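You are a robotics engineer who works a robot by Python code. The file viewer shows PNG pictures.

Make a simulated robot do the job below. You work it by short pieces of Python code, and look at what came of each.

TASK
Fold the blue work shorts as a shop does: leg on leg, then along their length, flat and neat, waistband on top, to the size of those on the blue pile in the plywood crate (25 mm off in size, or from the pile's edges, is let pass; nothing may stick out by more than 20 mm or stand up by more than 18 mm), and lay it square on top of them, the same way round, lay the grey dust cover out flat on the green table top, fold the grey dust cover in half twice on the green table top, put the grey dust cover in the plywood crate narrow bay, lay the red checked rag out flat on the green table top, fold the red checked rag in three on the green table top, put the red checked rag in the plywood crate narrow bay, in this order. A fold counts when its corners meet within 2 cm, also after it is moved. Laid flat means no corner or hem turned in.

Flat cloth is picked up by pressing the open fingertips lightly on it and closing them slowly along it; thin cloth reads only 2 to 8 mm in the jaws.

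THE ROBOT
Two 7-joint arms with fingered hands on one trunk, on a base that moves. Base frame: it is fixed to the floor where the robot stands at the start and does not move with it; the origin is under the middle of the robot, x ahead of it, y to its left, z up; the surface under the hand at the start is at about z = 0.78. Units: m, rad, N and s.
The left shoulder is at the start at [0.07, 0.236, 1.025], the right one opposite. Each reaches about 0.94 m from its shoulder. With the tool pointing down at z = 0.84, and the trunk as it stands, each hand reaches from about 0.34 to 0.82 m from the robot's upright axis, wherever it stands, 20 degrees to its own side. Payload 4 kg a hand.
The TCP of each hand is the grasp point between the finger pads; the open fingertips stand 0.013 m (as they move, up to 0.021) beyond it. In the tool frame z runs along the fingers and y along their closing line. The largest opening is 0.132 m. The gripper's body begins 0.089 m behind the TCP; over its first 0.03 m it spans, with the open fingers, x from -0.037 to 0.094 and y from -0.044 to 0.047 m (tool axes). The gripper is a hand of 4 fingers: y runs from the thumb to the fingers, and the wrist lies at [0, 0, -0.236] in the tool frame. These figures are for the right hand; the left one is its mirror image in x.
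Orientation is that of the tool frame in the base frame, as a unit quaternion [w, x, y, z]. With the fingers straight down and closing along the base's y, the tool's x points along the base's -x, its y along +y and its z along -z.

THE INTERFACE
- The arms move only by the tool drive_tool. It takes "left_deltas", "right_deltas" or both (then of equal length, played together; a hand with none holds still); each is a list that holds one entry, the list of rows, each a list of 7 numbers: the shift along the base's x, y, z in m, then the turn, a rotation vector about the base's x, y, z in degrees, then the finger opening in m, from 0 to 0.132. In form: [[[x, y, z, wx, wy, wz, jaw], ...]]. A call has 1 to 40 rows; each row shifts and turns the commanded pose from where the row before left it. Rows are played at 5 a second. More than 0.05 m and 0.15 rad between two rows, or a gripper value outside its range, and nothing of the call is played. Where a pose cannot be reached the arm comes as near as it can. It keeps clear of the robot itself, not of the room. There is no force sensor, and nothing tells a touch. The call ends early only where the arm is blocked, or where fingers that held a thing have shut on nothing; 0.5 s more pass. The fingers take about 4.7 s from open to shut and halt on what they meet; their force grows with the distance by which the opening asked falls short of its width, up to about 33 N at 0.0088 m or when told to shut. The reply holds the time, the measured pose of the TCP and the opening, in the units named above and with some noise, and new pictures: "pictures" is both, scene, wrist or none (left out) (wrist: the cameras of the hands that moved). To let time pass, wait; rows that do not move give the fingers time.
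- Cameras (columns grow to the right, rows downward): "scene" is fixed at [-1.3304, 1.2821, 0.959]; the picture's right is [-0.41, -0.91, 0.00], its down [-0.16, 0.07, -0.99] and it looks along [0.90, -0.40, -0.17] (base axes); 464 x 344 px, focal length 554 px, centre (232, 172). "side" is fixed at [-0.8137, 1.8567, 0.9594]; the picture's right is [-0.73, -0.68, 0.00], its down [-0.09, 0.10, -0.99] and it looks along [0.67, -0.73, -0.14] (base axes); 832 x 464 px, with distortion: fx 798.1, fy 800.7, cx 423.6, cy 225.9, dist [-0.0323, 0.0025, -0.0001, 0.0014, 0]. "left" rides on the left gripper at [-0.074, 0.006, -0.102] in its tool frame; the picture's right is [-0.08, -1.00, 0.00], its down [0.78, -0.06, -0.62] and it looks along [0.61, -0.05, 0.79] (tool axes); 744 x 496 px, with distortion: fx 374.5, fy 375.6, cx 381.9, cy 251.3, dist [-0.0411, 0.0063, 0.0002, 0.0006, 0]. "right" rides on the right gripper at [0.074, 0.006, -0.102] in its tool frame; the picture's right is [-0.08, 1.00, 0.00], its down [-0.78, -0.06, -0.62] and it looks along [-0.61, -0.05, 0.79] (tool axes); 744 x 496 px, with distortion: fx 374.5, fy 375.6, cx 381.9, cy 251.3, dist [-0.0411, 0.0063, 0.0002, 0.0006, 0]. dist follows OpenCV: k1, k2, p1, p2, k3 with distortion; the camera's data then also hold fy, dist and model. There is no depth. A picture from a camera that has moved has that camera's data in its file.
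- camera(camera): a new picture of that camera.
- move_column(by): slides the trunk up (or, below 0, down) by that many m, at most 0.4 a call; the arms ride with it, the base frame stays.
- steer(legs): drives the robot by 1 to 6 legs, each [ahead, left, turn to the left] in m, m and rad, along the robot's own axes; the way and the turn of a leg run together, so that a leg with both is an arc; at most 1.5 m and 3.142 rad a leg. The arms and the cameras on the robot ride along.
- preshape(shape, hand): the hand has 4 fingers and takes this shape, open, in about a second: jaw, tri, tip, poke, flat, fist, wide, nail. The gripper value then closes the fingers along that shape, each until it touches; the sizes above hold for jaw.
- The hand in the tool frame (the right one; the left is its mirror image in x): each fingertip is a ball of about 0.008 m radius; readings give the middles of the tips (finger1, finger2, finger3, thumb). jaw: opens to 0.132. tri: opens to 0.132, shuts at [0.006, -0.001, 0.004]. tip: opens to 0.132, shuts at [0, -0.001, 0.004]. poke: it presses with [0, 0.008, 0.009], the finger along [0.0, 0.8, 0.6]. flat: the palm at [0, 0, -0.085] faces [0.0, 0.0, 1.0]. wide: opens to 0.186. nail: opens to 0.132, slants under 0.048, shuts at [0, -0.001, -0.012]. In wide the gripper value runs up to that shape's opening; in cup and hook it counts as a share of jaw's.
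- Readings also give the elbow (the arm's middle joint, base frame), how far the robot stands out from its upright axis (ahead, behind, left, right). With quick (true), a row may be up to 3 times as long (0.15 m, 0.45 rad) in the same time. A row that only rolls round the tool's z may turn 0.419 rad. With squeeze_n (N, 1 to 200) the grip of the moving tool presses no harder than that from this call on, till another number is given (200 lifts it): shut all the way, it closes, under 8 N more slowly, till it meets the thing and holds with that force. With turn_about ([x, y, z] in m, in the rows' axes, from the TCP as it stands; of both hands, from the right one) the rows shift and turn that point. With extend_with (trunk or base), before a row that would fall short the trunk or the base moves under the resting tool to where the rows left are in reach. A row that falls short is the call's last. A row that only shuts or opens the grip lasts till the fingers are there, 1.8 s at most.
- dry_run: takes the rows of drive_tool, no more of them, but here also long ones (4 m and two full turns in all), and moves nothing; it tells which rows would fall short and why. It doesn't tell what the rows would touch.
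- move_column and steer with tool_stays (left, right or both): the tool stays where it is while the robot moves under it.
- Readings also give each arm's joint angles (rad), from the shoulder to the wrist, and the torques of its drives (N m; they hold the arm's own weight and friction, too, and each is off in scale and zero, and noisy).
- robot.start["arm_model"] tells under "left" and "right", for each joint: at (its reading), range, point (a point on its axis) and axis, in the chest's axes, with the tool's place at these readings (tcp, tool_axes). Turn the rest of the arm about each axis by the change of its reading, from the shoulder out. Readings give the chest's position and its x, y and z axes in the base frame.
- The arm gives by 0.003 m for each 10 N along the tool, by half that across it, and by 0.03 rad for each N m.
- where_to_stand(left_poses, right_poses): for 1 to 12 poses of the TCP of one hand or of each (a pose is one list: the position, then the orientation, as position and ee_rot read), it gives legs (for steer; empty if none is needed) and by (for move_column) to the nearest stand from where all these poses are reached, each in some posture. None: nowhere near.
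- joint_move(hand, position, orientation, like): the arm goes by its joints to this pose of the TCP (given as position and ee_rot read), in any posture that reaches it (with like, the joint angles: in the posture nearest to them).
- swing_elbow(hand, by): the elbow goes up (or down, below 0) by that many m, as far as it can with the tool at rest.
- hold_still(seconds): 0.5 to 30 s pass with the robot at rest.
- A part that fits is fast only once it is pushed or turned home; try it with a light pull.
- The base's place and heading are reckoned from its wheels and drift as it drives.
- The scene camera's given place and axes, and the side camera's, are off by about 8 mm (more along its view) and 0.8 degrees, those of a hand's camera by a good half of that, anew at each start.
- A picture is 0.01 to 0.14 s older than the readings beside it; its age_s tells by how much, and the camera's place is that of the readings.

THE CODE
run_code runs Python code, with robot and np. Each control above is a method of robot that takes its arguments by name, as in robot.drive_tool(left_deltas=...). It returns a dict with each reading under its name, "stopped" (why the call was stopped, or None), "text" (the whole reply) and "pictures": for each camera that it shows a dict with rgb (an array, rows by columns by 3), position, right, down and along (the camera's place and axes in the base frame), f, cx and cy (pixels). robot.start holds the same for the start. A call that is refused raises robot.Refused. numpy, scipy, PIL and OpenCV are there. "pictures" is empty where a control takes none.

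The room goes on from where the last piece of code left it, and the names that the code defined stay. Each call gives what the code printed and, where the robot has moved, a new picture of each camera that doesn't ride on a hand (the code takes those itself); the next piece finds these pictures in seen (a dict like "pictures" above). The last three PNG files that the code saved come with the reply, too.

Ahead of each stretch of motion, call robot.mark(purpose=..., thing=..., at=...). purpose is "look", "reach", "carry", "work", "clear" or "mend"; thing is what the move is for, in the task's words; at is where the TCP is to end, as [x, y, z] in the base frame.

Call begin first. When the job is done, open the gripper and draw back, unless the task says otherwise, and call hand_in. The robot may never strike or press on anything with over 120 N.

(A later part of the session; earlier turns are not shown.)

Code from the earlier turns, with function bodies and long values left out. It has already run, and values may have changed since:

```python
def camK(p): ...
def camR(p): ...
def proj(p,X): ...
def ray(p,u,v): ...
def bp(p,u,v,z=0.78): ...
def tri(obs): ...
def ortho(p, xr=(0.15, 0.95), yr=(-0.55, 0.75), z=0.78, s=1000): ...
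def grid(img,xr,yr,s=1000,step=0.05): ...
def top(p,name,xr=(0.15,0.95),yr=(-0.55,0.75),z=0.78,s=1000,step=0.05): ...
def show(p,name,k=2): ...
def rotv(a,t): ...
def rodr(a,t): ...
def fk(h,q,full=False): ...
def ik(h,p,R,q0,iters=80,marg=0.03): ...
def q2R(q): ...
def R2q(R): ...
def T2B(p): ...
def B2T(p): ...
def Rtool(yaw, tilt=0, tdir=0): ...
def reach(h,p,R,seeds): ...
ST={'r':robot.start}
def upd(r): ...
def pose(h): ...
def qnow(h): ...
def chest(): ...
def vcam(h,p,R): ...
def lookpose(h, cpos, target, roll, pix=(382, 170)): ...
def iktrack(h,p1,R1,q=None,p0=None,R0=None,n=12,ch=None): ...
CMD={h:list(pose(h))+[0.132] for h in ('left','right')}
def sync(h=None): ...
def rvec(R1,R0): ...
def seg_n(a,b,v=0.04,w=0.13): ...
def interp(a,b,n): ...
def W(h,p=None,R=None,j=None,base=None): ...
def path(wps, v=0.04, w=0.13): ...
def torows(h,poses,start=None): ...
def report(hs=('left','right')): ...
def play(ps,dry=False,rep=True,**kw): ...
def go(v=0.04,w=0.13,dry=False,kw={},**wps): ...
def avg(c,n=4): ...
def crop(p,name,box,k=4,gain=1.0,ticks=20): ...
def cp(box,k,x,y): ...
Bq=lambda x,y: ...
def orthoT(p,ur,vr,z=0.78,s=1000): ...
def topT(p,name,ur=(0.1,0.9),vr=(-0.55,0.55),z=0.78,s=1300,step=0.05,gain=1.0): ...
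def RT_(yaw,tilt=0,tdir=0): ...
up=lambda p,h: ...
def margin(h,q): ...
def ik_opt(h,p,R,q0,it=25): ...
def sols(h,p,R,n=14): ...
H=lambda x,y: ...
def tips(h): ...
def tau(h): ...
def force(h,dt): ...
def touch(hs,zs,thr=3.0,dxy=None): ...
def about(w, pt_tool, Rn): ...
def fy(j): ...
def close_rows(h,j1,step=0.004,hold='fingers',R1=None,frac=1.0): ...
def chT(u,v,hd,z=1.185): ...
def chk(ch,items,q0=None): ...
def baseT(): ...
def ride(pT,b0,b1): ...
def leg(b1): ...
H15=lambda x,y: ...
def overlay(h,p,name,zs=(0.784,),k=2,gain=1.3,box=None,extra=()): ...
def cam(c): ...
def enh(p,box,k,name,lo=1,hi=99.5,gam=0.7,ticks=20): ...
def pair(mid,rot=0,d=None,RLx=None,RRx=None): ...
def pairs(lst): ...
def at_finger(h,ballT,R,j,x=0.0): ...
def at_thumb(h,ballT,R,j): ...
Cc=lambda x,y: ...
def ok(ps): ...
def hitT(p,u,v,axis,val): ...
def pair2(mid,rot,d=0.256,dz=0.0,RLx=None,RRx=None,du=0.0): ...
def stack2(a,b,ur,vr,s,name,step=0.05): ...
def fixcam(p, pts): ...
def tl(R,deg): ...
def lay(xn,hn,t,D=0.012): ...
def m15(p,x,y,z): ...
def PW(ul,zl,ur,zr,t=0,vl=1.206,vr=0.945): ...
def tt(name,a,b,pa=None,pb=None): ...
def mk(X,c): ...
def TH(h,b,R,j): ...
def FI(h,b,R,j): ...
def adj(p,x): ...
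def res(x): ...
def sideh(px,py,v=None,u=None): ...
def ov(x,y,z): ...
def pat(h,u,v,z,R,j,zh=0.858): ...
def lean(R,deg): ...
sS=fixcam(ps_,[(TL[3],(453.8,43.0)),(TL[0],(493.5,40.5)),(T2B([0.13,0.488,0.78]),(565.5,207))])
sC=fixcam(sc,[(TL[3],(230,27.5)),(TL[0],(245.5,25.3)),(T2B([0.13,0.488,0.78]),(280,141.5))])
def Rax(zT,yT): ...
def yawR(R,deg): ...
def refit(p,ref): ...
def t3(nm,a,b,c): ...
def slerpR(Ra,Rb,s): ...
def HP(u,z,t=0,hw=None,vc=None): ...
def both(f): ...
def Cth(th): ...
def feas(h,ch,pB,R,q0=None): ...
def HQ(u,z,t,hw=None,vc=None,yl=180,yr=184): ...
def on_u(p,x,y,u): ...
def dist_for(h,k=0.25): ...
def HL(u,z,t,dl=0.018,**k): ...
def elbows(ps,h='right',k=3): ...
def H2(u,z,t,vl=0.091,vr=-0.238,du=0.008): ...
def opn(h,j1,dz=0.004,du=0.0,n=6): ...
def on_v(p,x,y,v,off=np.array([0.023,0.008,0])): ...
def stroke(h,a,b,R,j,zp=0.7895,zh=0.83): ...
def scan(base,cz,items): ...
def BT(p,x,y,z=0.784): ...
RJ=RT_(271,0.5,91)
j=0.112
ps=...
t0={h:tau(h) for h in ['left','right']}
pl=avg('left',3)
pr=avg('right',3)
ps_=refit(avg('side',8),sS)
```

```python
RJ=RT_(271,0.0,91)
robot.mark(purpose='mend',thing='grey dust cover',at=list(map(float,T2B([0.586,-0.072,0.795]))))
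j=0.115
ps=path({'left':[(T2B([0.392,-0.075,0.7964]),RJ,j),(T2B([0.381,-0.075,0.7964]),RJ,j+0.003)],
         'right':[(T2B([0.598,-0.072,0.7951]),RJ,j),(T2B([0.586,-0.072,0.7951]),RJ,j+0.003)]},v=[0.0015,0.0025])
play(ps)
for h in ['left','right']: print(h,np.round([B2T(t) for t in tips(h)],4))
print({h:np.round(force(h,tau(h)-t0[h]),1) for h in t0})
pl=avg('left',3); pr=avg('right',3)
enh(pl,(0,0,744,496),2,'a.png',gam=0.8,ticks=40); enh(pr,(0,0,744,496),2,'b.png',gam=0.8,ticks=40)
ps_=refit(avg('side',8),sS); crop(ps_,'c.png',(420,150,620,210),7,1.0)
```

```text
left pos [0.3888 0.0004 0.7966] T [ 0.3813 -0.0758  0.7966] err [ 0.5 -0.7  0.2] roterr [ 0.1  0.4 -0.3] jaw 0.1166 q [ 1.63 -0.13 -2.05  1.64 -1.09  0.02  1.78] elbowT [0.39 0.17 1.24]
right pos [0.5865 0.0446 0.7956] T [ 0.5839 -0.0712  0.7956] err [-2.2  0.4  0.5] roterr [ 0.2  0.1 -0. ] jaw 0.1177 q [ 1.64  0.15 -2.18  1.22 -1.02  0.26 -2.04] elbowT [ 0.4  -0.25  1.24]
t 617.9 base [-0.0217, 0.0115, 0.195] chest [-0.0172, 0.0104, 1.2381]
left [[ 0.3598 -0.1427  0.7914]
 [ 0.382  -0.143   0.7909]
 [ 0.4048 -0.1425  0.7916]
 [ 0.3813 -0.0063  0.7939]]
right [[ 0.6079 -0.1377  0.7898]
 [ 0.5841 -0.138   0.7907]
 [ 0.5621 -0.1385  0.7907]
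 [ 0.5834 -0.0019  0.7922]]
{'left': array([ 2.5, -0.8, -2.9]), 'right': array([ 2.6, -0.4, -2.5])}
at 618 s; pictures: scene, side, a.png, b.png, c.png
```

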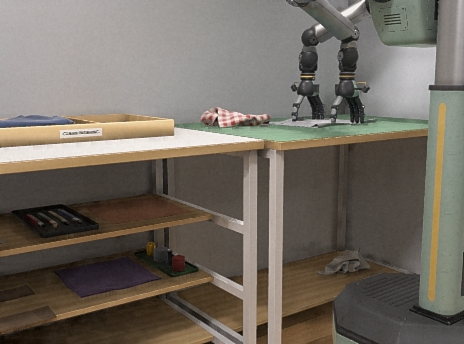

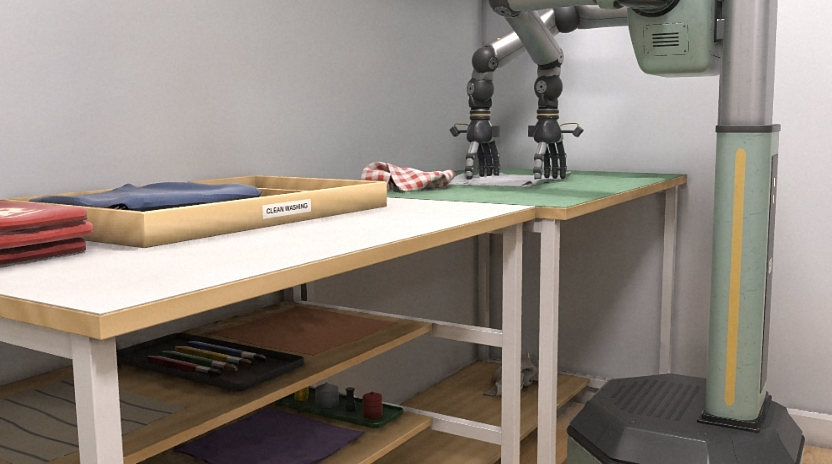

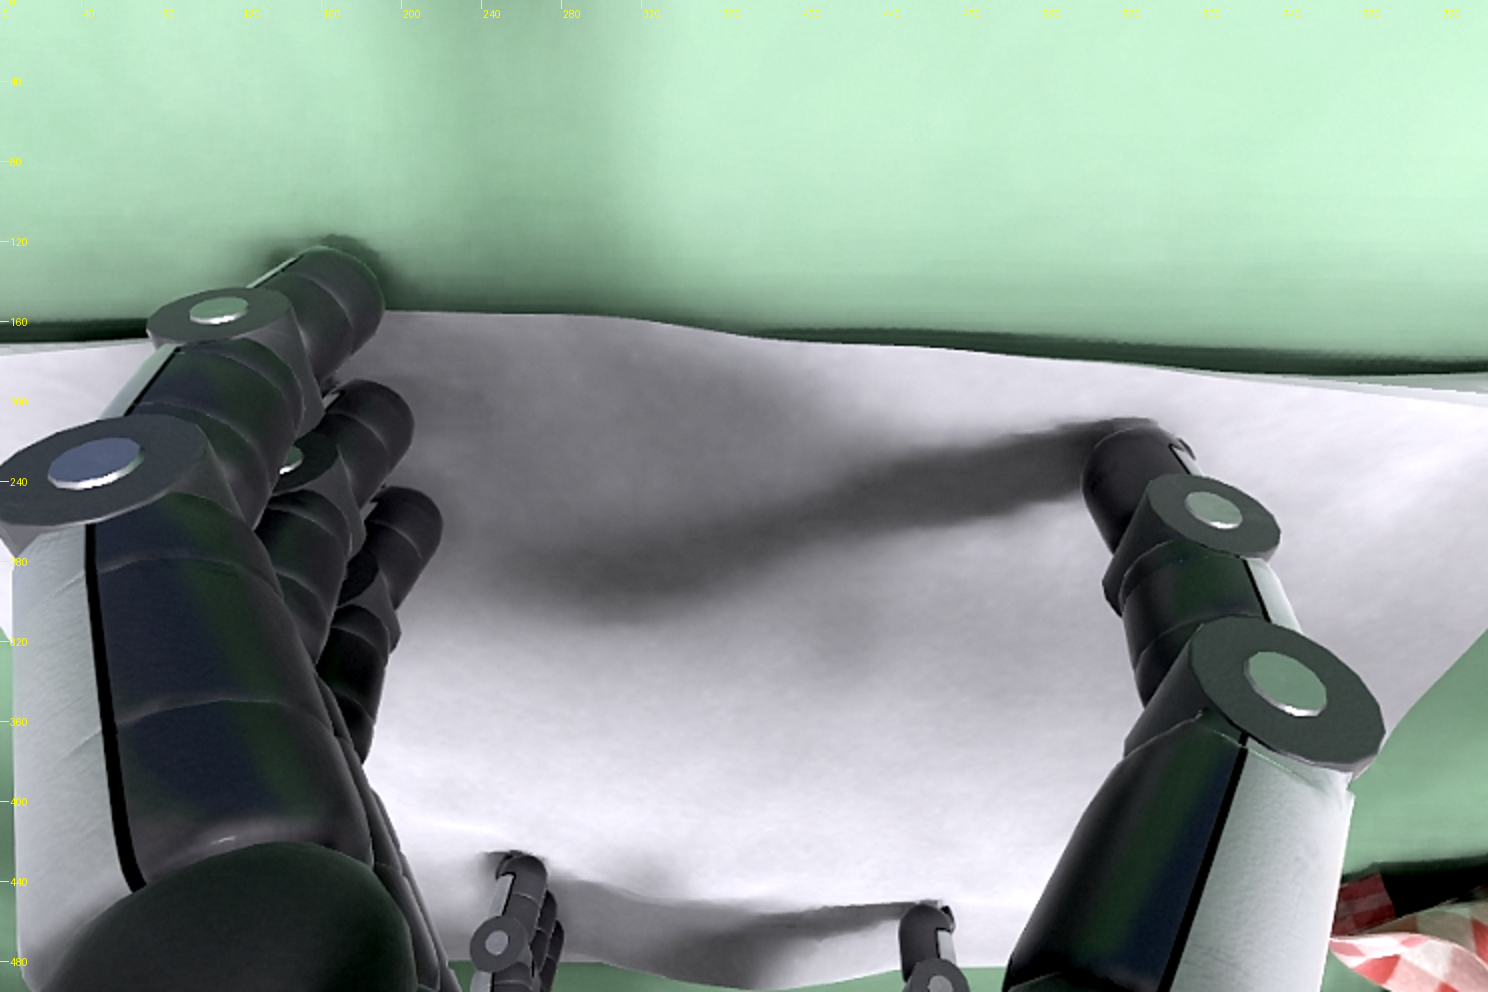

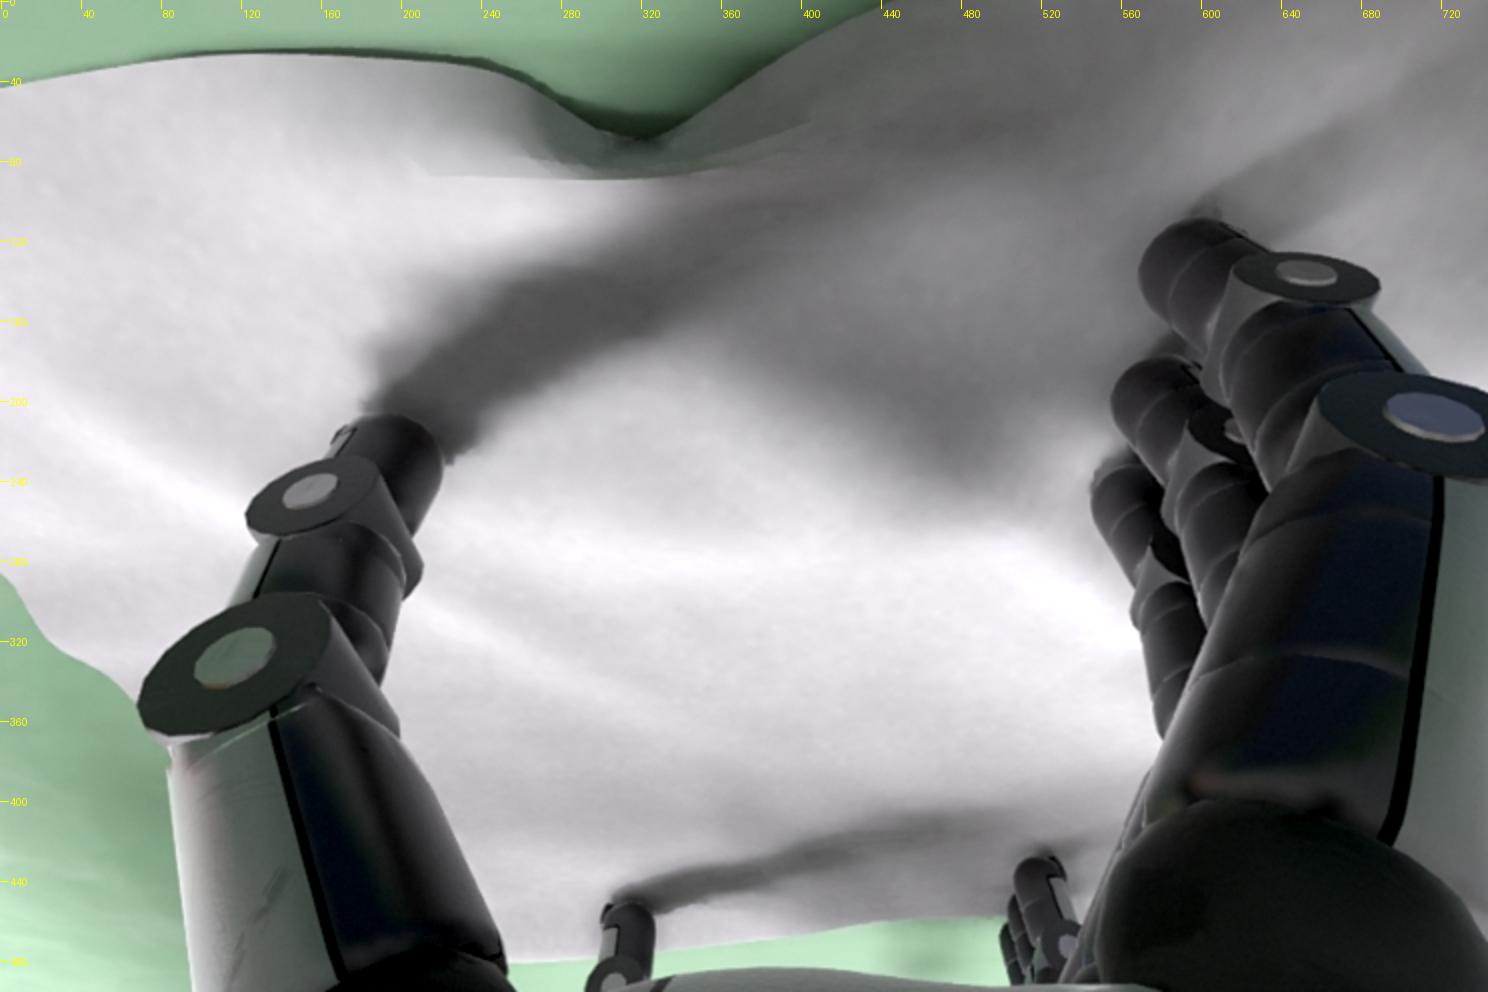

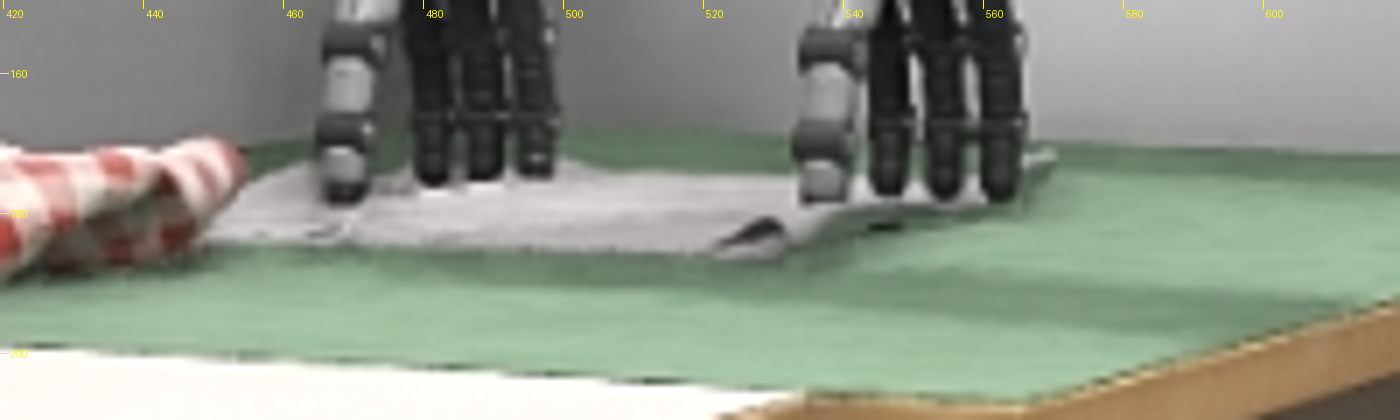

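```python
RJL=RT_(271,1.1,271); RJR=RT_(271,0.75,271)
j=0.118
ps=path({'left':[(T2B([0.385,-0.075,0.801]),RJL,j),(T2B([0.408,-0.075,0.801]),RJL,j),(T2B([0.408,-0.075,0.7935]),RJL,j),(T2B([0.397,-0.075,0.7935]),RJL,j+0.003)],
         'right':[(T2B([0.590,-0.072,0.801]),RJR,j),(T2B([0.616,-0.072,0.801]),RJR,j),(T2B([0.616,-0.072,0.7933]),RJR,j),(T2B([0.605,-0.072,0.7933]),RJR,j+0.003)]},v=[0.006,0.012,0.0025,0.0025])
play(ps)
for h in ['left','right']: print(h,np.round([B2T(t) for t in tips(h)],4))
print({h:np.round(force(h,tau(h)-t0[h]),1) for h in t0})
pl=avg('left',3); pr=avg('right',3)
enh(pl,(0,0,744,496),2,'a.png',gam=0.8,ticks=40); enh(pr,(0,0,744,496),2,'b.png',gam=0.8,ticks=40)
ps_=refit(avg('side',8),sS); crop(ps_,'c.png',(420,150,620,210),7,1.0)
```

```text
left pos [0.4048 0.0037 0.7944] T [ 0.3977 -0.0757  0.7944] err [ 0.8 -0.5  0.9] roterr [ 0.3  0.1 -0.2] jaw 0.1211 q [ 1.62 -0.12 -2.05  1.6  -1.07  0.03  1.73] elbowT [0.39 0.18 1.24]
right pos [0.6056 0.0484 0.7941] T [ 0.6033 -0.0712  0.7941] err [-1.8  0.5  0.8] roterr [0.2 0.1 0.1] jaw 0.121 q [ 1.62  0.09 -2.2   1.1  -1.02  0.31 -2.09] elbowT [ 0.4  -0.23  1.24]
t 621.2 base [-0.0217, 0.0115, 0.195] chest [-0.0174, 0.0105, 1.2381]
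left [[ 0.3753 -0.1439  0.791 ]
 [ 0.3983 -0.1437  0.7902]
 [ 0.4216 -0.1436  0.7907]
 [ 0.397  -0.0052  0.7897]]
right [[ 0.6281 -0.14    0.7897]
 [ 0.6047 -0.1403  0.7899]
 [ 0.5814 -0.141   0.7897]
 [ 0.6024 -0.0013  0.79  ]]
{'left': array([2.5, 0.8, 1.1]), 'right': array([ 2.3, -0.1,  0.4])}
at 622 s; pictures: scene, side, a.png, b.png, c.png
```

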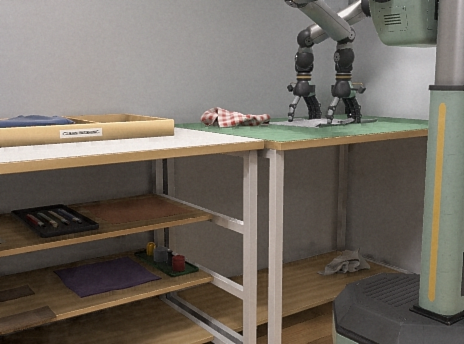

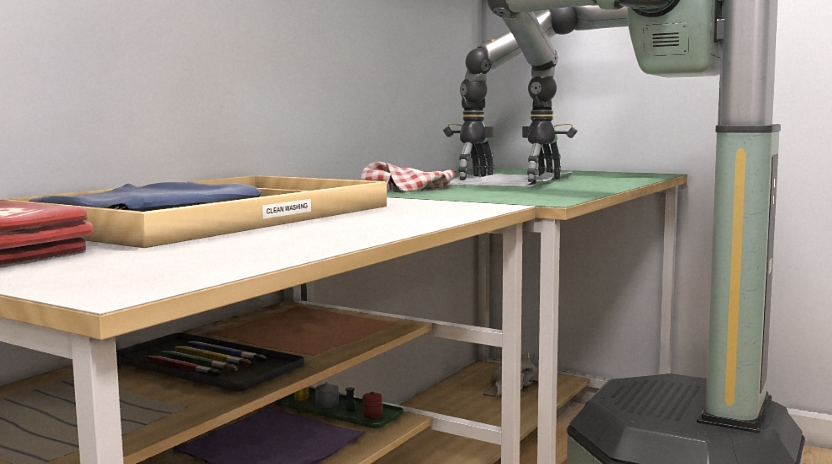

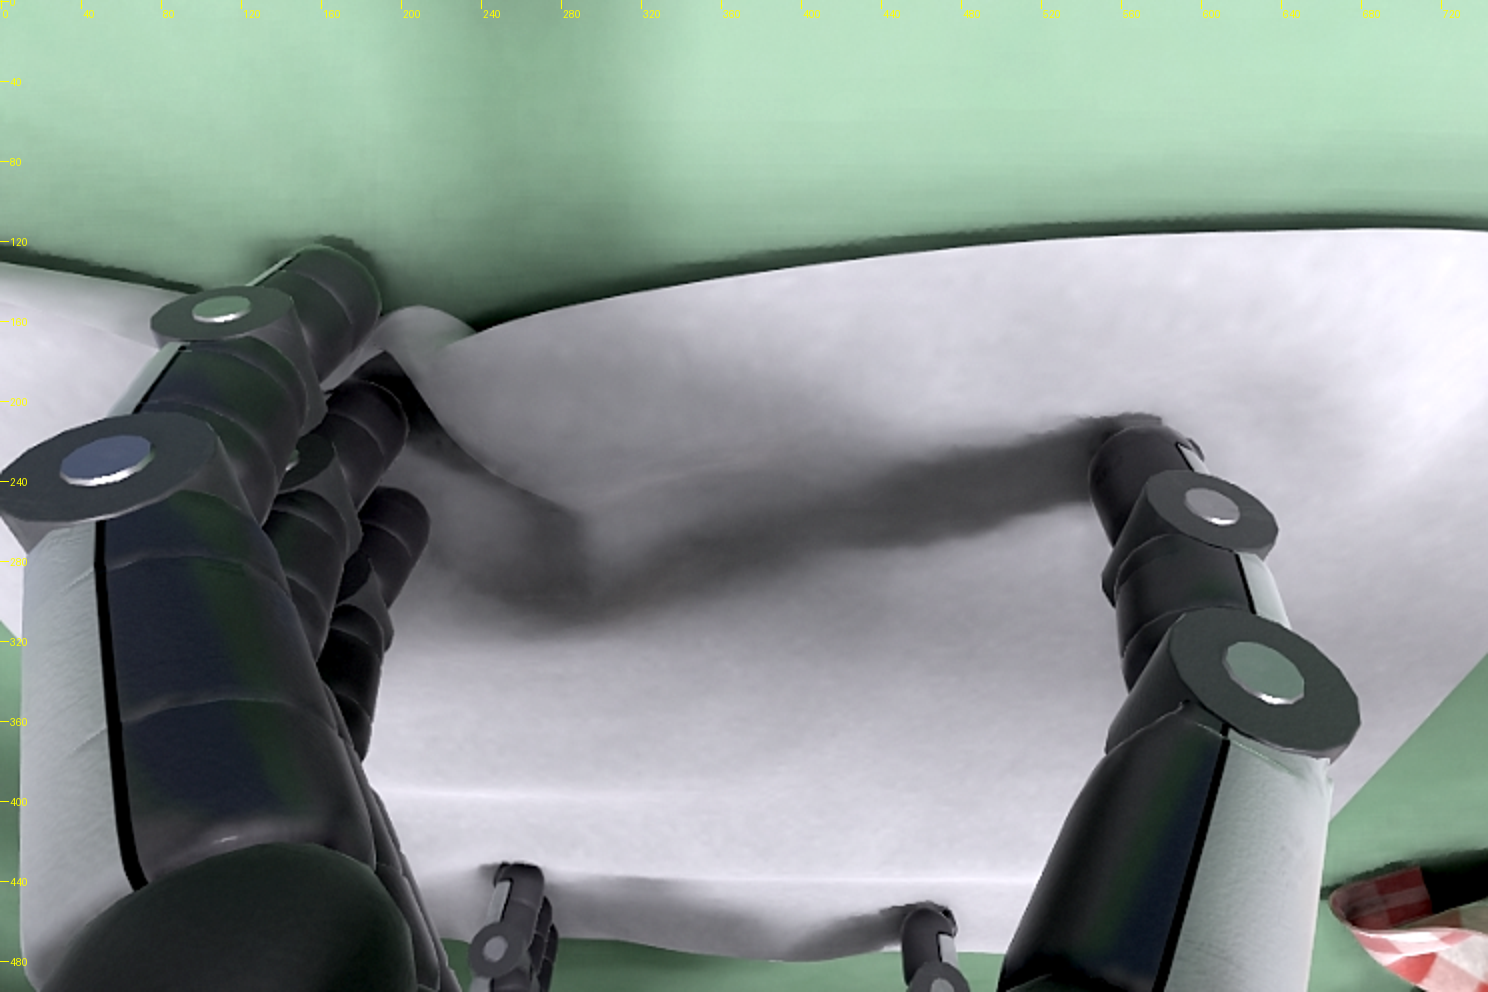

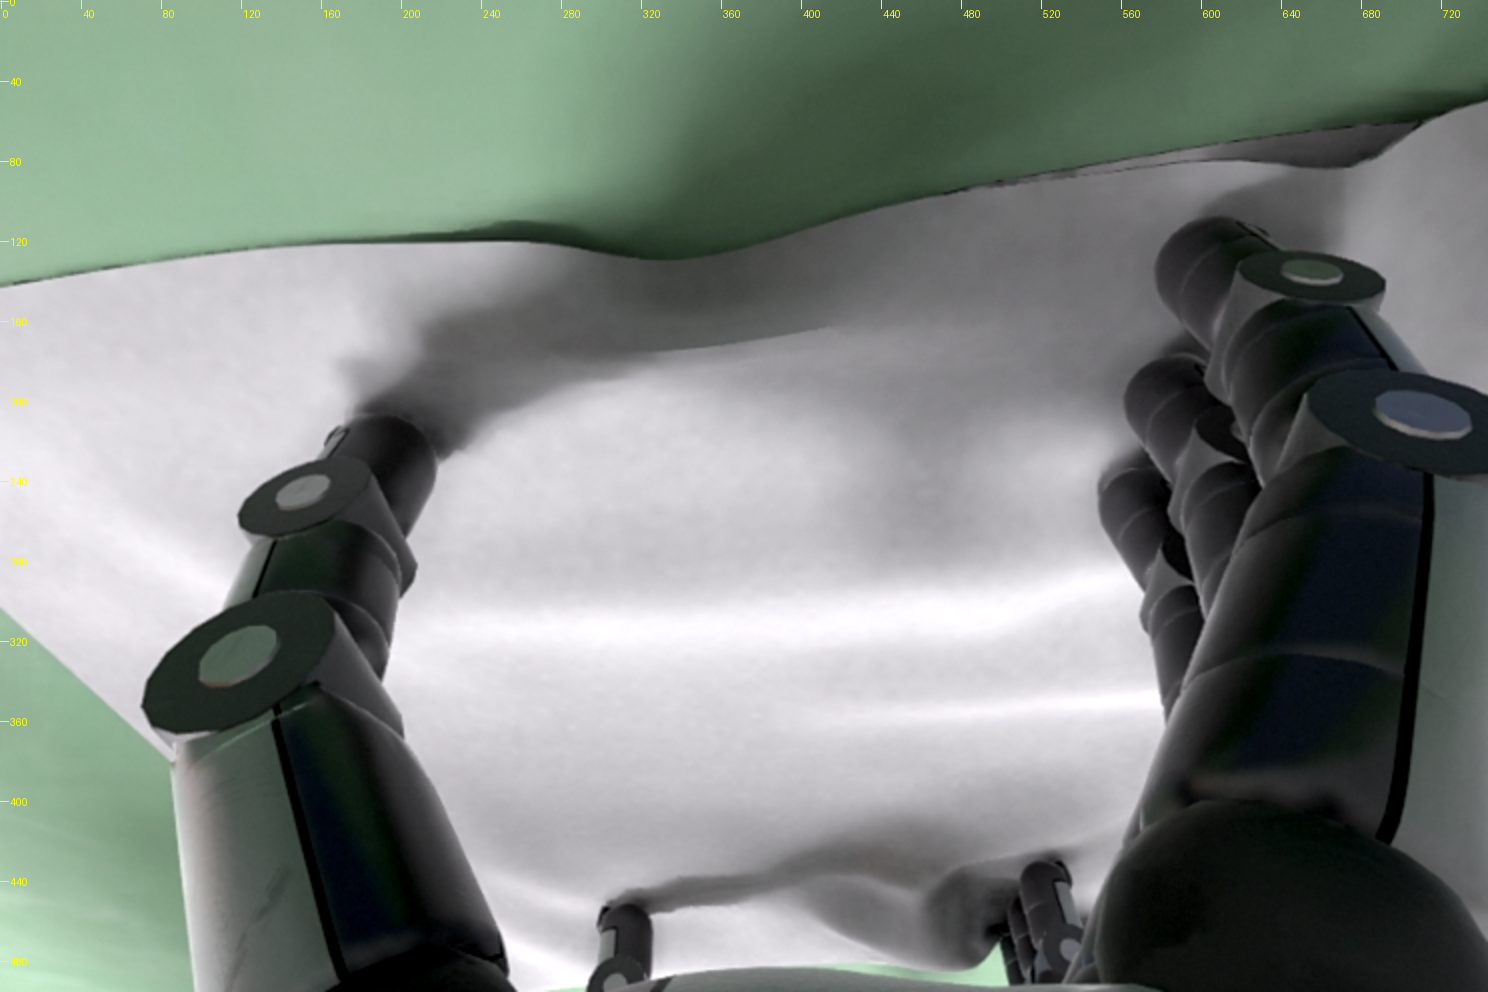

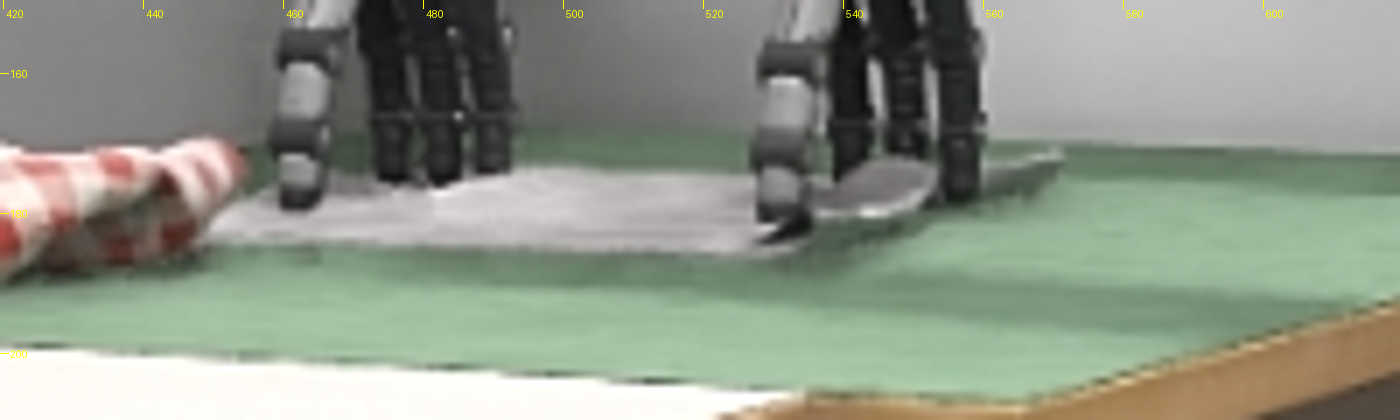

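```python
print('far edge', [BT(pr,*q,0.784).tolist() for q in [(2,143),(140,123),(250,120),(330,129),(400,115),(500,92),(600,74),(700,62)]])
robot.mark(purpose='mend',thing='grey dust cover',at=list(map(float,T2B([0.37,-0.075,0.83]))))
go(left=[(T2B([0.395,-0.075,0.799]),RJL,0.121),(T2B([0.372,-0.075,0.803]),RJL,0.121),(T2B([0.368,-0.075,0.835]),RJL,0.121)],v=[0.003,0.005,0.012])
pl=avg('left',3); pr=avg('right',3)
enh(pl,(0,0,744,496),2,'a.png',gam=0.8,ticks=40)
ps_=refit(avg('side',8),sS); crop(ps_,'c.png',(420,150,620,210),7,1.0)
```

```text
far edge [[0.636, 0.051, 0.784], [0.639, 0.002, 0.784], [0.637, -0.033, 0.784], [0.632, -0.057, 0.784], [0.635, -0.079, 0.784], [0.64, -0.109, 0.784], [0.644, -0.138, 0.784], [0.646, -0.167, 0.784]]
left pos [ 0.3754 -0.002   0.8356] T [ 0.3677 -0.0755  0.8356] err [-0.2 -0.6  0.6] roterr [ 0.2  0.1 -0.2] jaw 0.121 q [ 1.69 -0.1  -1.97  1.75 -1.13  0.04  1.85] elbowT [0.39 0.19 1.27]
t 624.0 base [-0.0217, 0.0115, 0.195] chest [-0.0174, 0.0105, 1.2382]
at 624 s; pictures: scene, side, a.png, c.png
```

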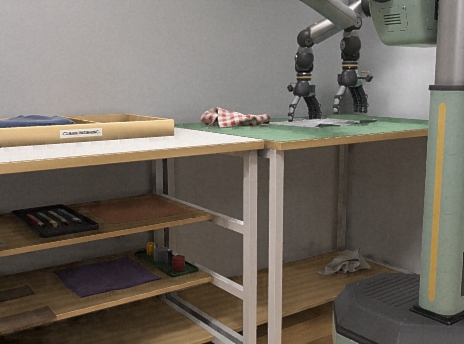

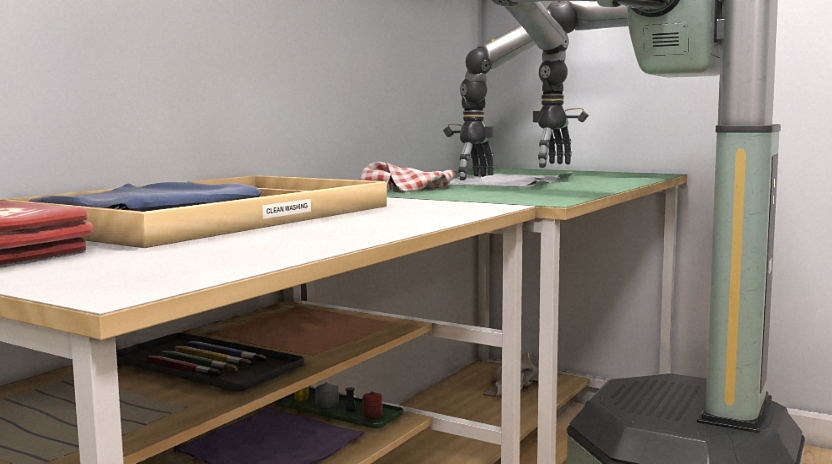

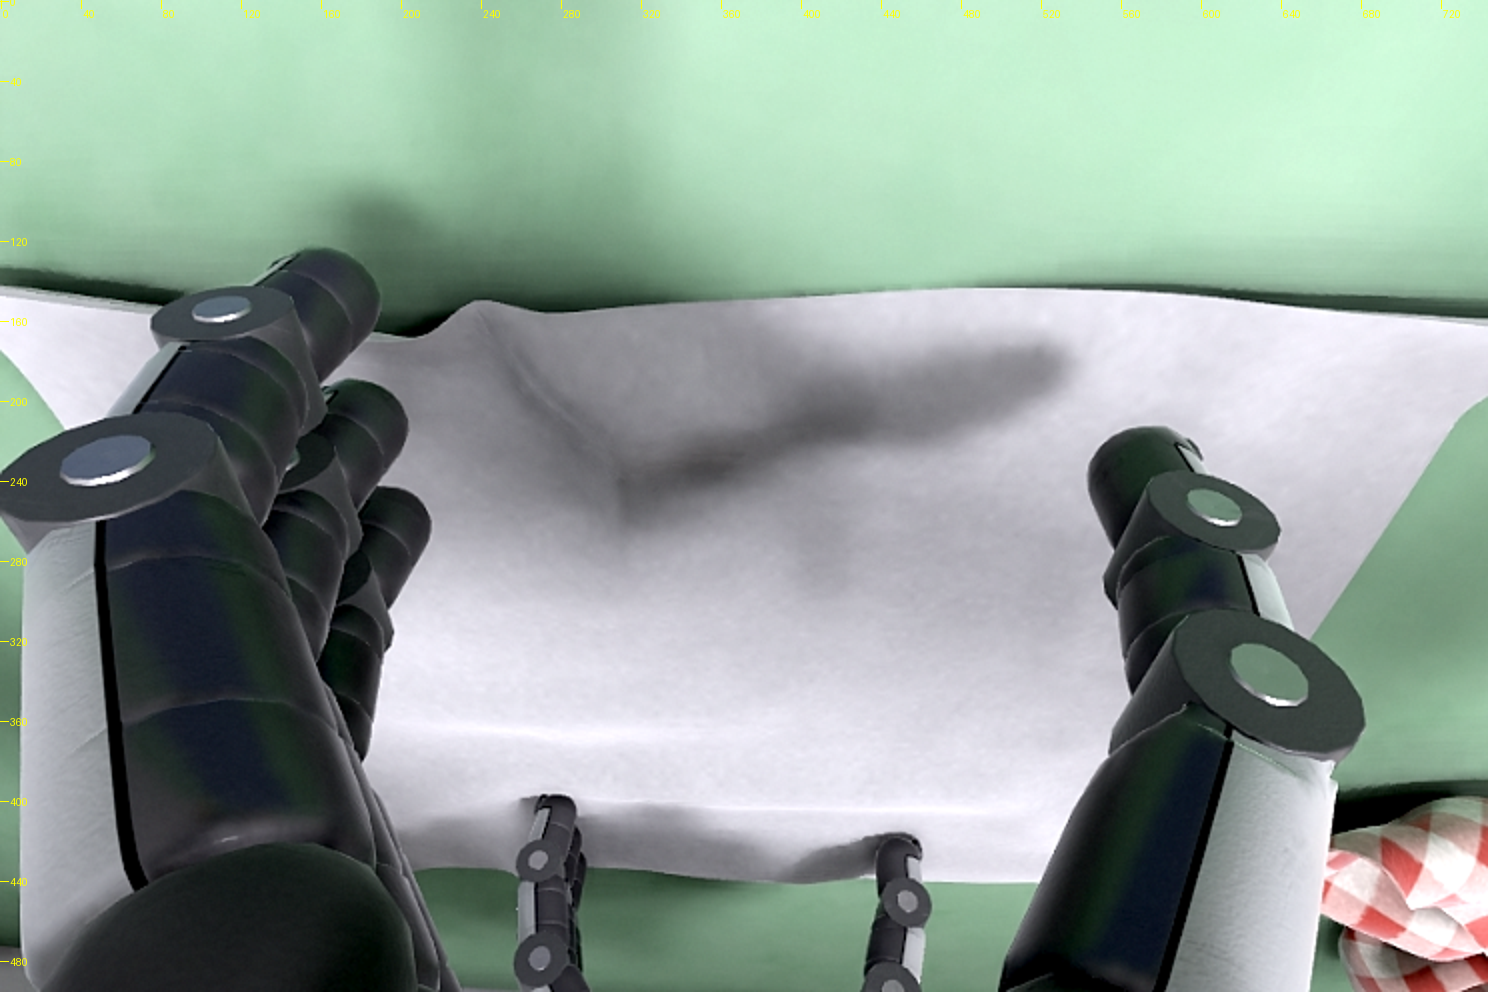

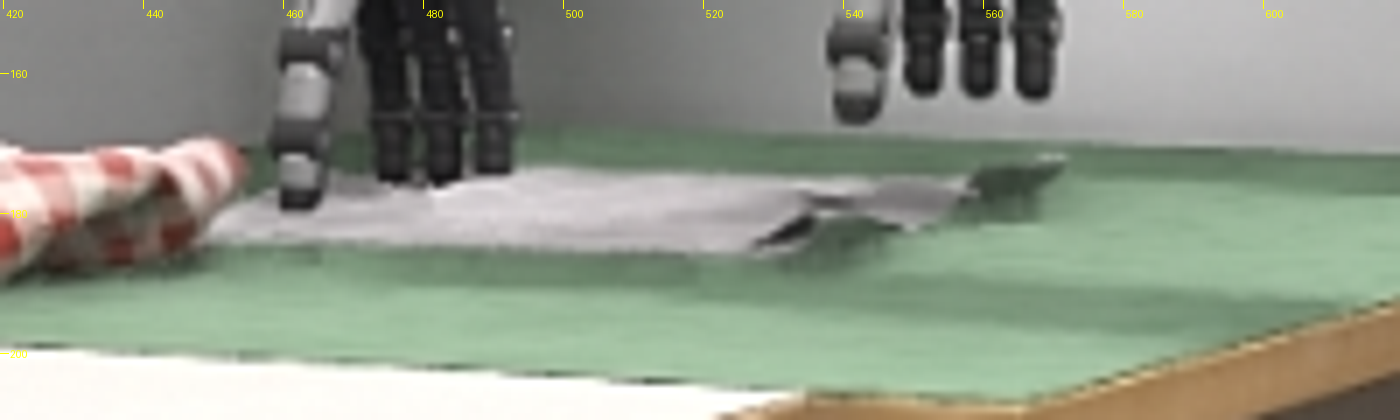

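```python
print('near edge', [BT(pl,*q,0.787).tolist() for q in [(2,143),(70,155),(205,168),(240,150),(270,156),(380,148),(500,144),(620,150),(740,161)]])
print('right edge', [BT(pl,*q,0.786).tolist() for q in [(1,176),(15,190),(31,213)]])
print('left edge', [BT(pl,*q,0.785).tolist() for q in [(743,198),(728,211),(700,252),(660,312)]])
print('ridge',[BT(pl,*q,0.79).tolist() for q in [(243,155),(270,195),(310,235)]])
```

```text
near edge [[0.368, -0.241, 0.787], [0.372, -0.212, 0.787], [0.373, -0.152, 0.787], [0.363, -0.135, 0.787], [0.364, -0.122, 0.787], [0.357, -0.075, 0.787], [0.35, -0.026, 0.787], [0.347, 0.025, 0.787], [0.346, 0.08, 0.787]]
right edge [[0.386, -0.251, 0.786], [0.393, -0.248, 0.786], [0.406, -0.246, 0.786]]
left edge [[0.364, 0.096, 0.785], [0.371, 0.094, 0.785], [0.396, 0.095, 0.785], [0.441, 0.098, 0.785]]
ridge [[0.364, -0.133, 0.79], [0.382, -0.123, 0.79], [0.402, -0.105, 0.79]]
at 624 s; pictures: none, as the robot has not moved
```

```python
robot.mark(purpose='reach',thing='grey dust cover',at=list(map(float,T2B([0.402,-0.077,0.792]))))
pR=B2T(CMD['right'][0])
ps=path({'left':[(T2B([0.402,-0.0765,0.825]),RJL,0.121),(T2B([0.402,-0.0765,0.798]),RJL,0.121),(T2B([0.402,-0.0765,0.7920]),RJL,0.121),(T2B([0.402,-0.0765,0.7920]),RJL,0.072)],
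         'right':[(T2B(pR),RJR,0.121),(T2B(pR),RJR,0.121),(T2B([pR[0],pR[1],0.7916]),RJR,0.121),(T2B([pR[0],pR[1],0.7916]),RJR,0.072)]},v=[0.02,0.008,0.002,0.002])
print(len(ps['left']),[round(w[2],3) for w in ps['left']])
```

```text
10 [np.float64(0.121), np.float64(0.121), np.float64(0.121), np.float64(0.121), np.float64(0.121), np.float64(0.121), np.float64(0.121), np.float64(0.121), np.float64(0.121), np.float64(0.072)]
at 624 s; pictures: none, as the robot has not moved
```

```python
for h in ps:
    w=ps[h][-2]; ps[h]=ps[h][:-1]+[w]+[(w[0],w[1],float(j)) for j in np.arange(0.1175,0.071,-0.0035)]
play(ps)
for h in ['left','right']: print(h,np.round([B2T(t) for t in tips(h)],4))
print({h:np.round(force(h,tau(h)-t0[h]),1) for h in t0})
pl=avg('left',3); pr=avg('right',3)
enh(pl,(0,0,744,496),2,'a.png',gam=0.8,ticks=40); enh(pr,(0,0,744,496),2,'b.png',gam=0.8,ticks=40)
ps_=refit(avg('side',8),sS); crop(ps_,'c.png',(420,150,620,210),7,1.0)
```

```text
left pos [0.4101 0.0018 0.7941] T [ 0.4025 -0.0786  0.7941] err [ 0.9 -2.   2.1] roterr [-0.1  0.1 -0.2] jaw 0.0574 q [ 1.62 -0.12 -2.06  1.58 -1.06  0.04  1.72] elbowT [0.39 0.18 1.24]
right pos [0.6055 0.0464 0.7947] T [ 0.6029 -0.0731  0.7947] err [-1.9 -1.5  3.1] roterr [-0.4 -0.2 -0.1] jaw 0.0567 q [ 1.62  0.09 -2.21  1.09 -1.03  0.31 -2.08] elbowT [ 0.4  -0.23  1.24]
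t 630.5 base [-0.0217, 0.0115, 0.195] chest [-0.018, 0.0097, 1.2378]
left [[ 0.3801 -0.1177  0.7891]
 [ 0.4029 -0.1168  0.7905]
 [ 0.4261 -0.1164  0.7894]
 [ 0.4019 -0.042   0.7897]]
right [[ 0.6264 -0.1127  0.7904]
 [ 0.6045 -0.1119  0.7909]
 [ 0.5801 -0.1115  0.7906]
 [ 0.6023 -0.0392  0.7913]]
{'left': array([ 2.5, -1.9,  2.6]), 'right': array([ 1.3, -3.3,  3.7])}
at 631 s; pictures: scene, side, a.png, b.png, c.png
```

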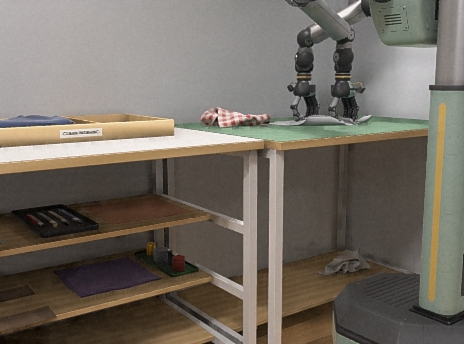

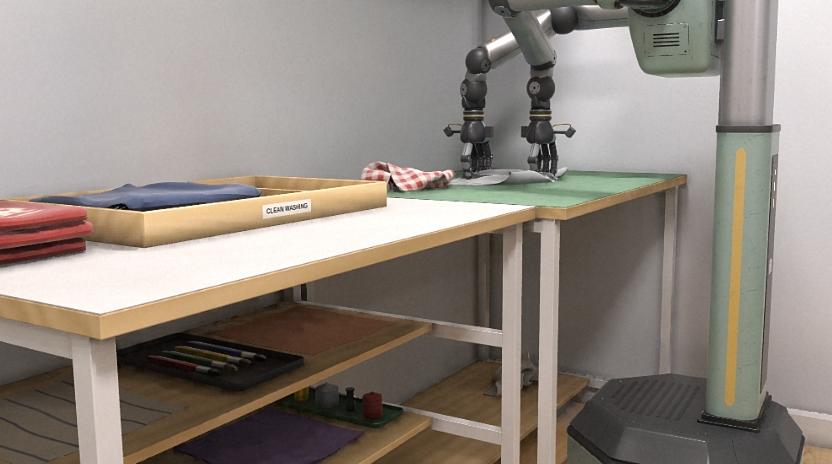

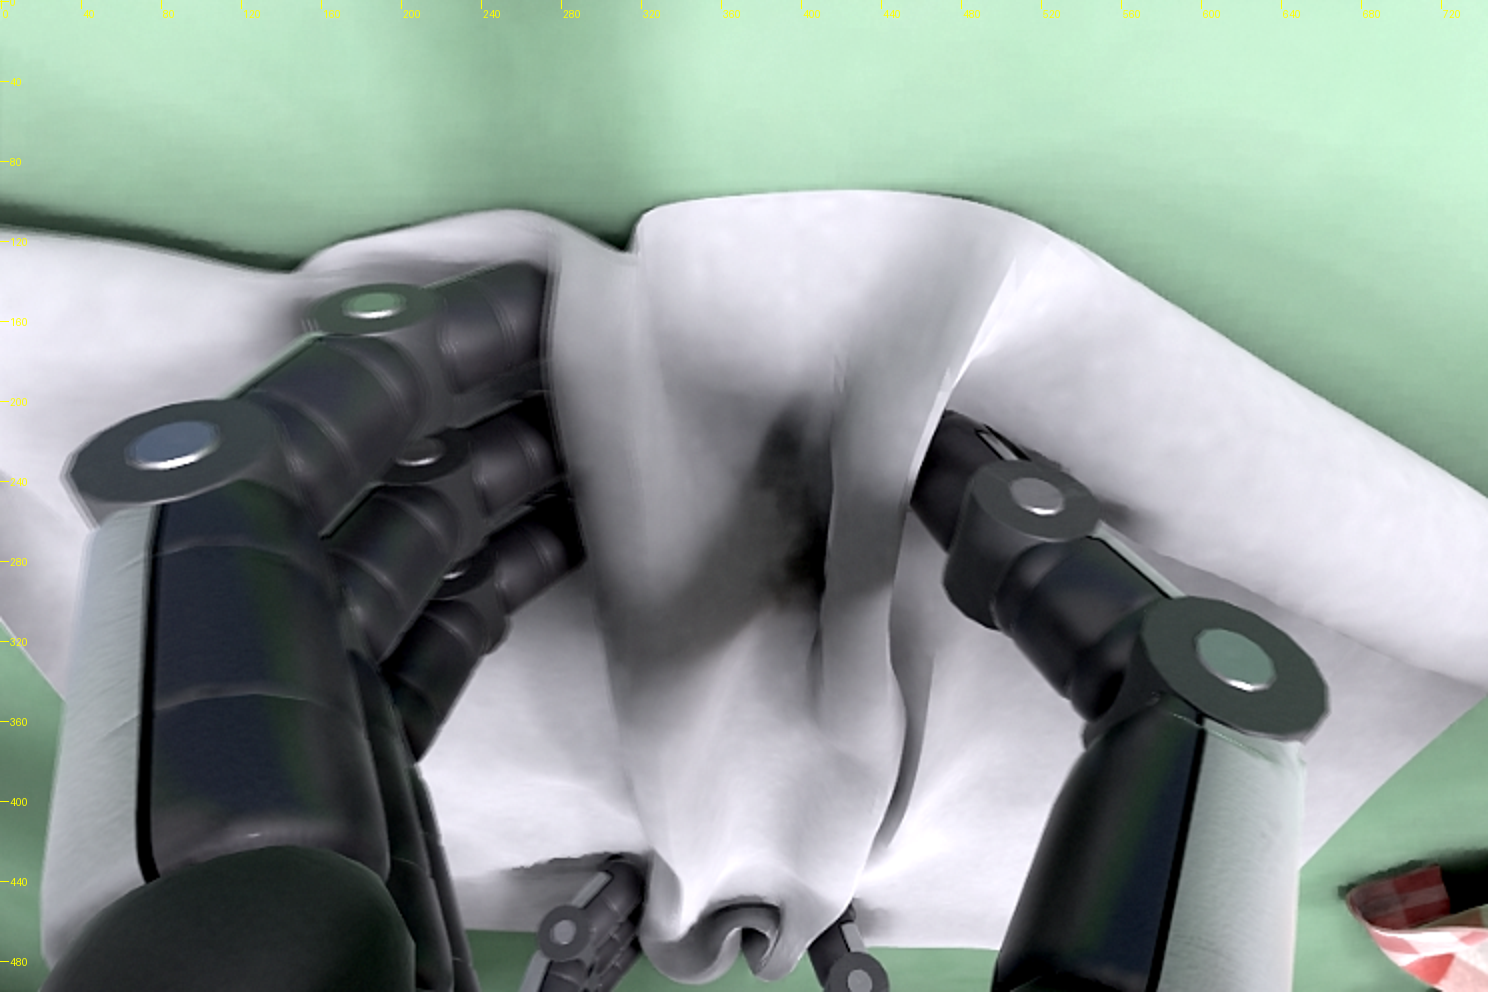

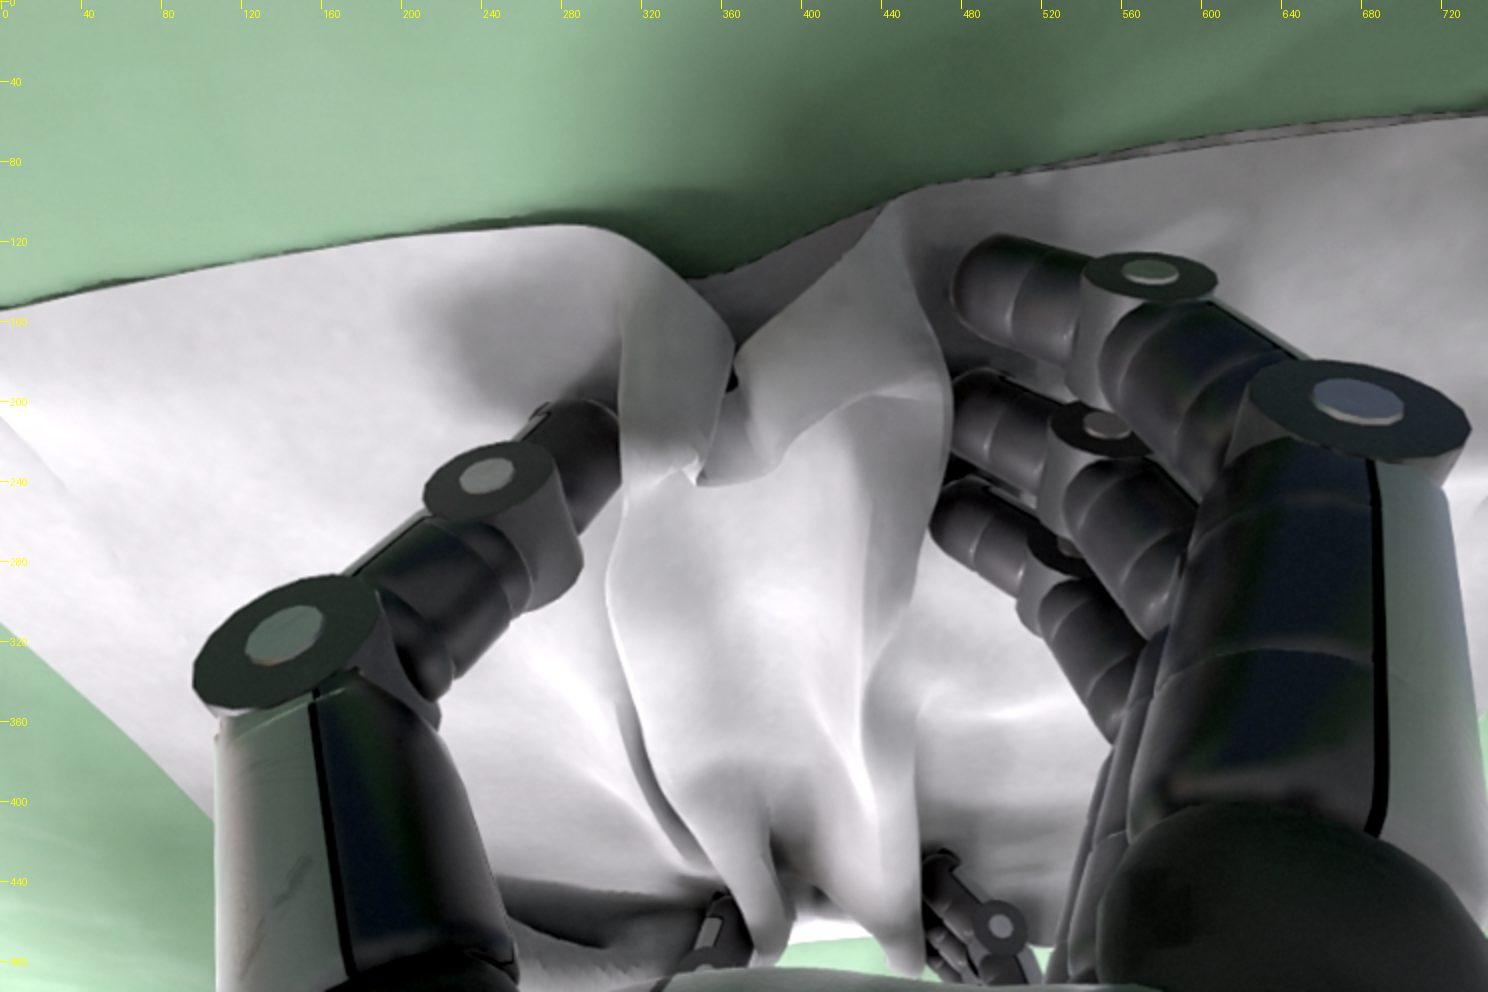

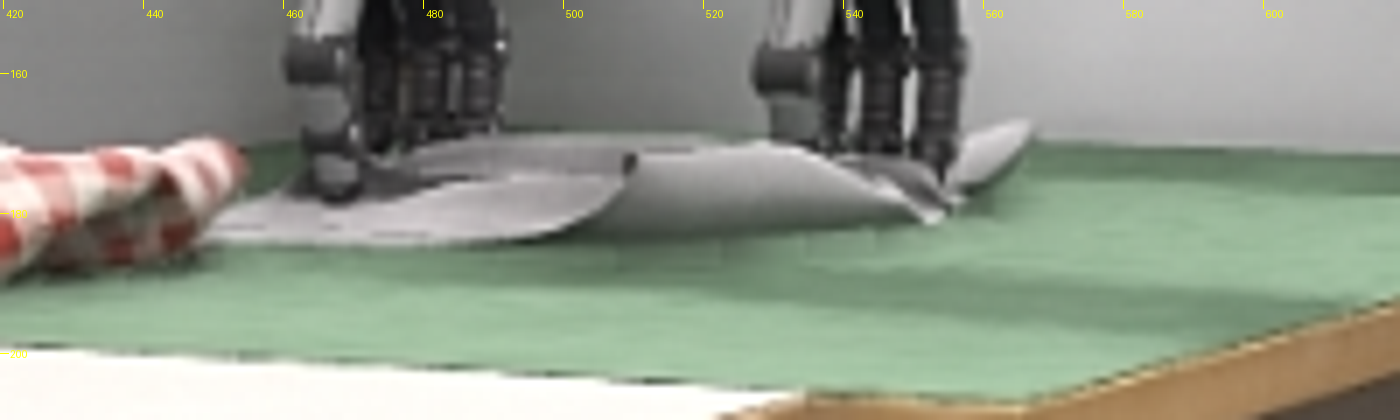

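```python
r=robot.camera(camera='right'); print(r['text'][:1500])
pl=avg('left',3); pr=avg('right',3)
enh(pl,(0,0,744,496),2,'a.png',gam=0.8,ticks=40); enh(pr,(0,0,744,496),2,'b.png',gam=0.8,ticks=40)
pc_=refit(avg('scene',10),sC); crop(pc_,'c.png',(260,100,380,140),11,1.2,ticks=10)
```

```text
taken
at 631 s; pictures: a.png, b.png, c.png
```

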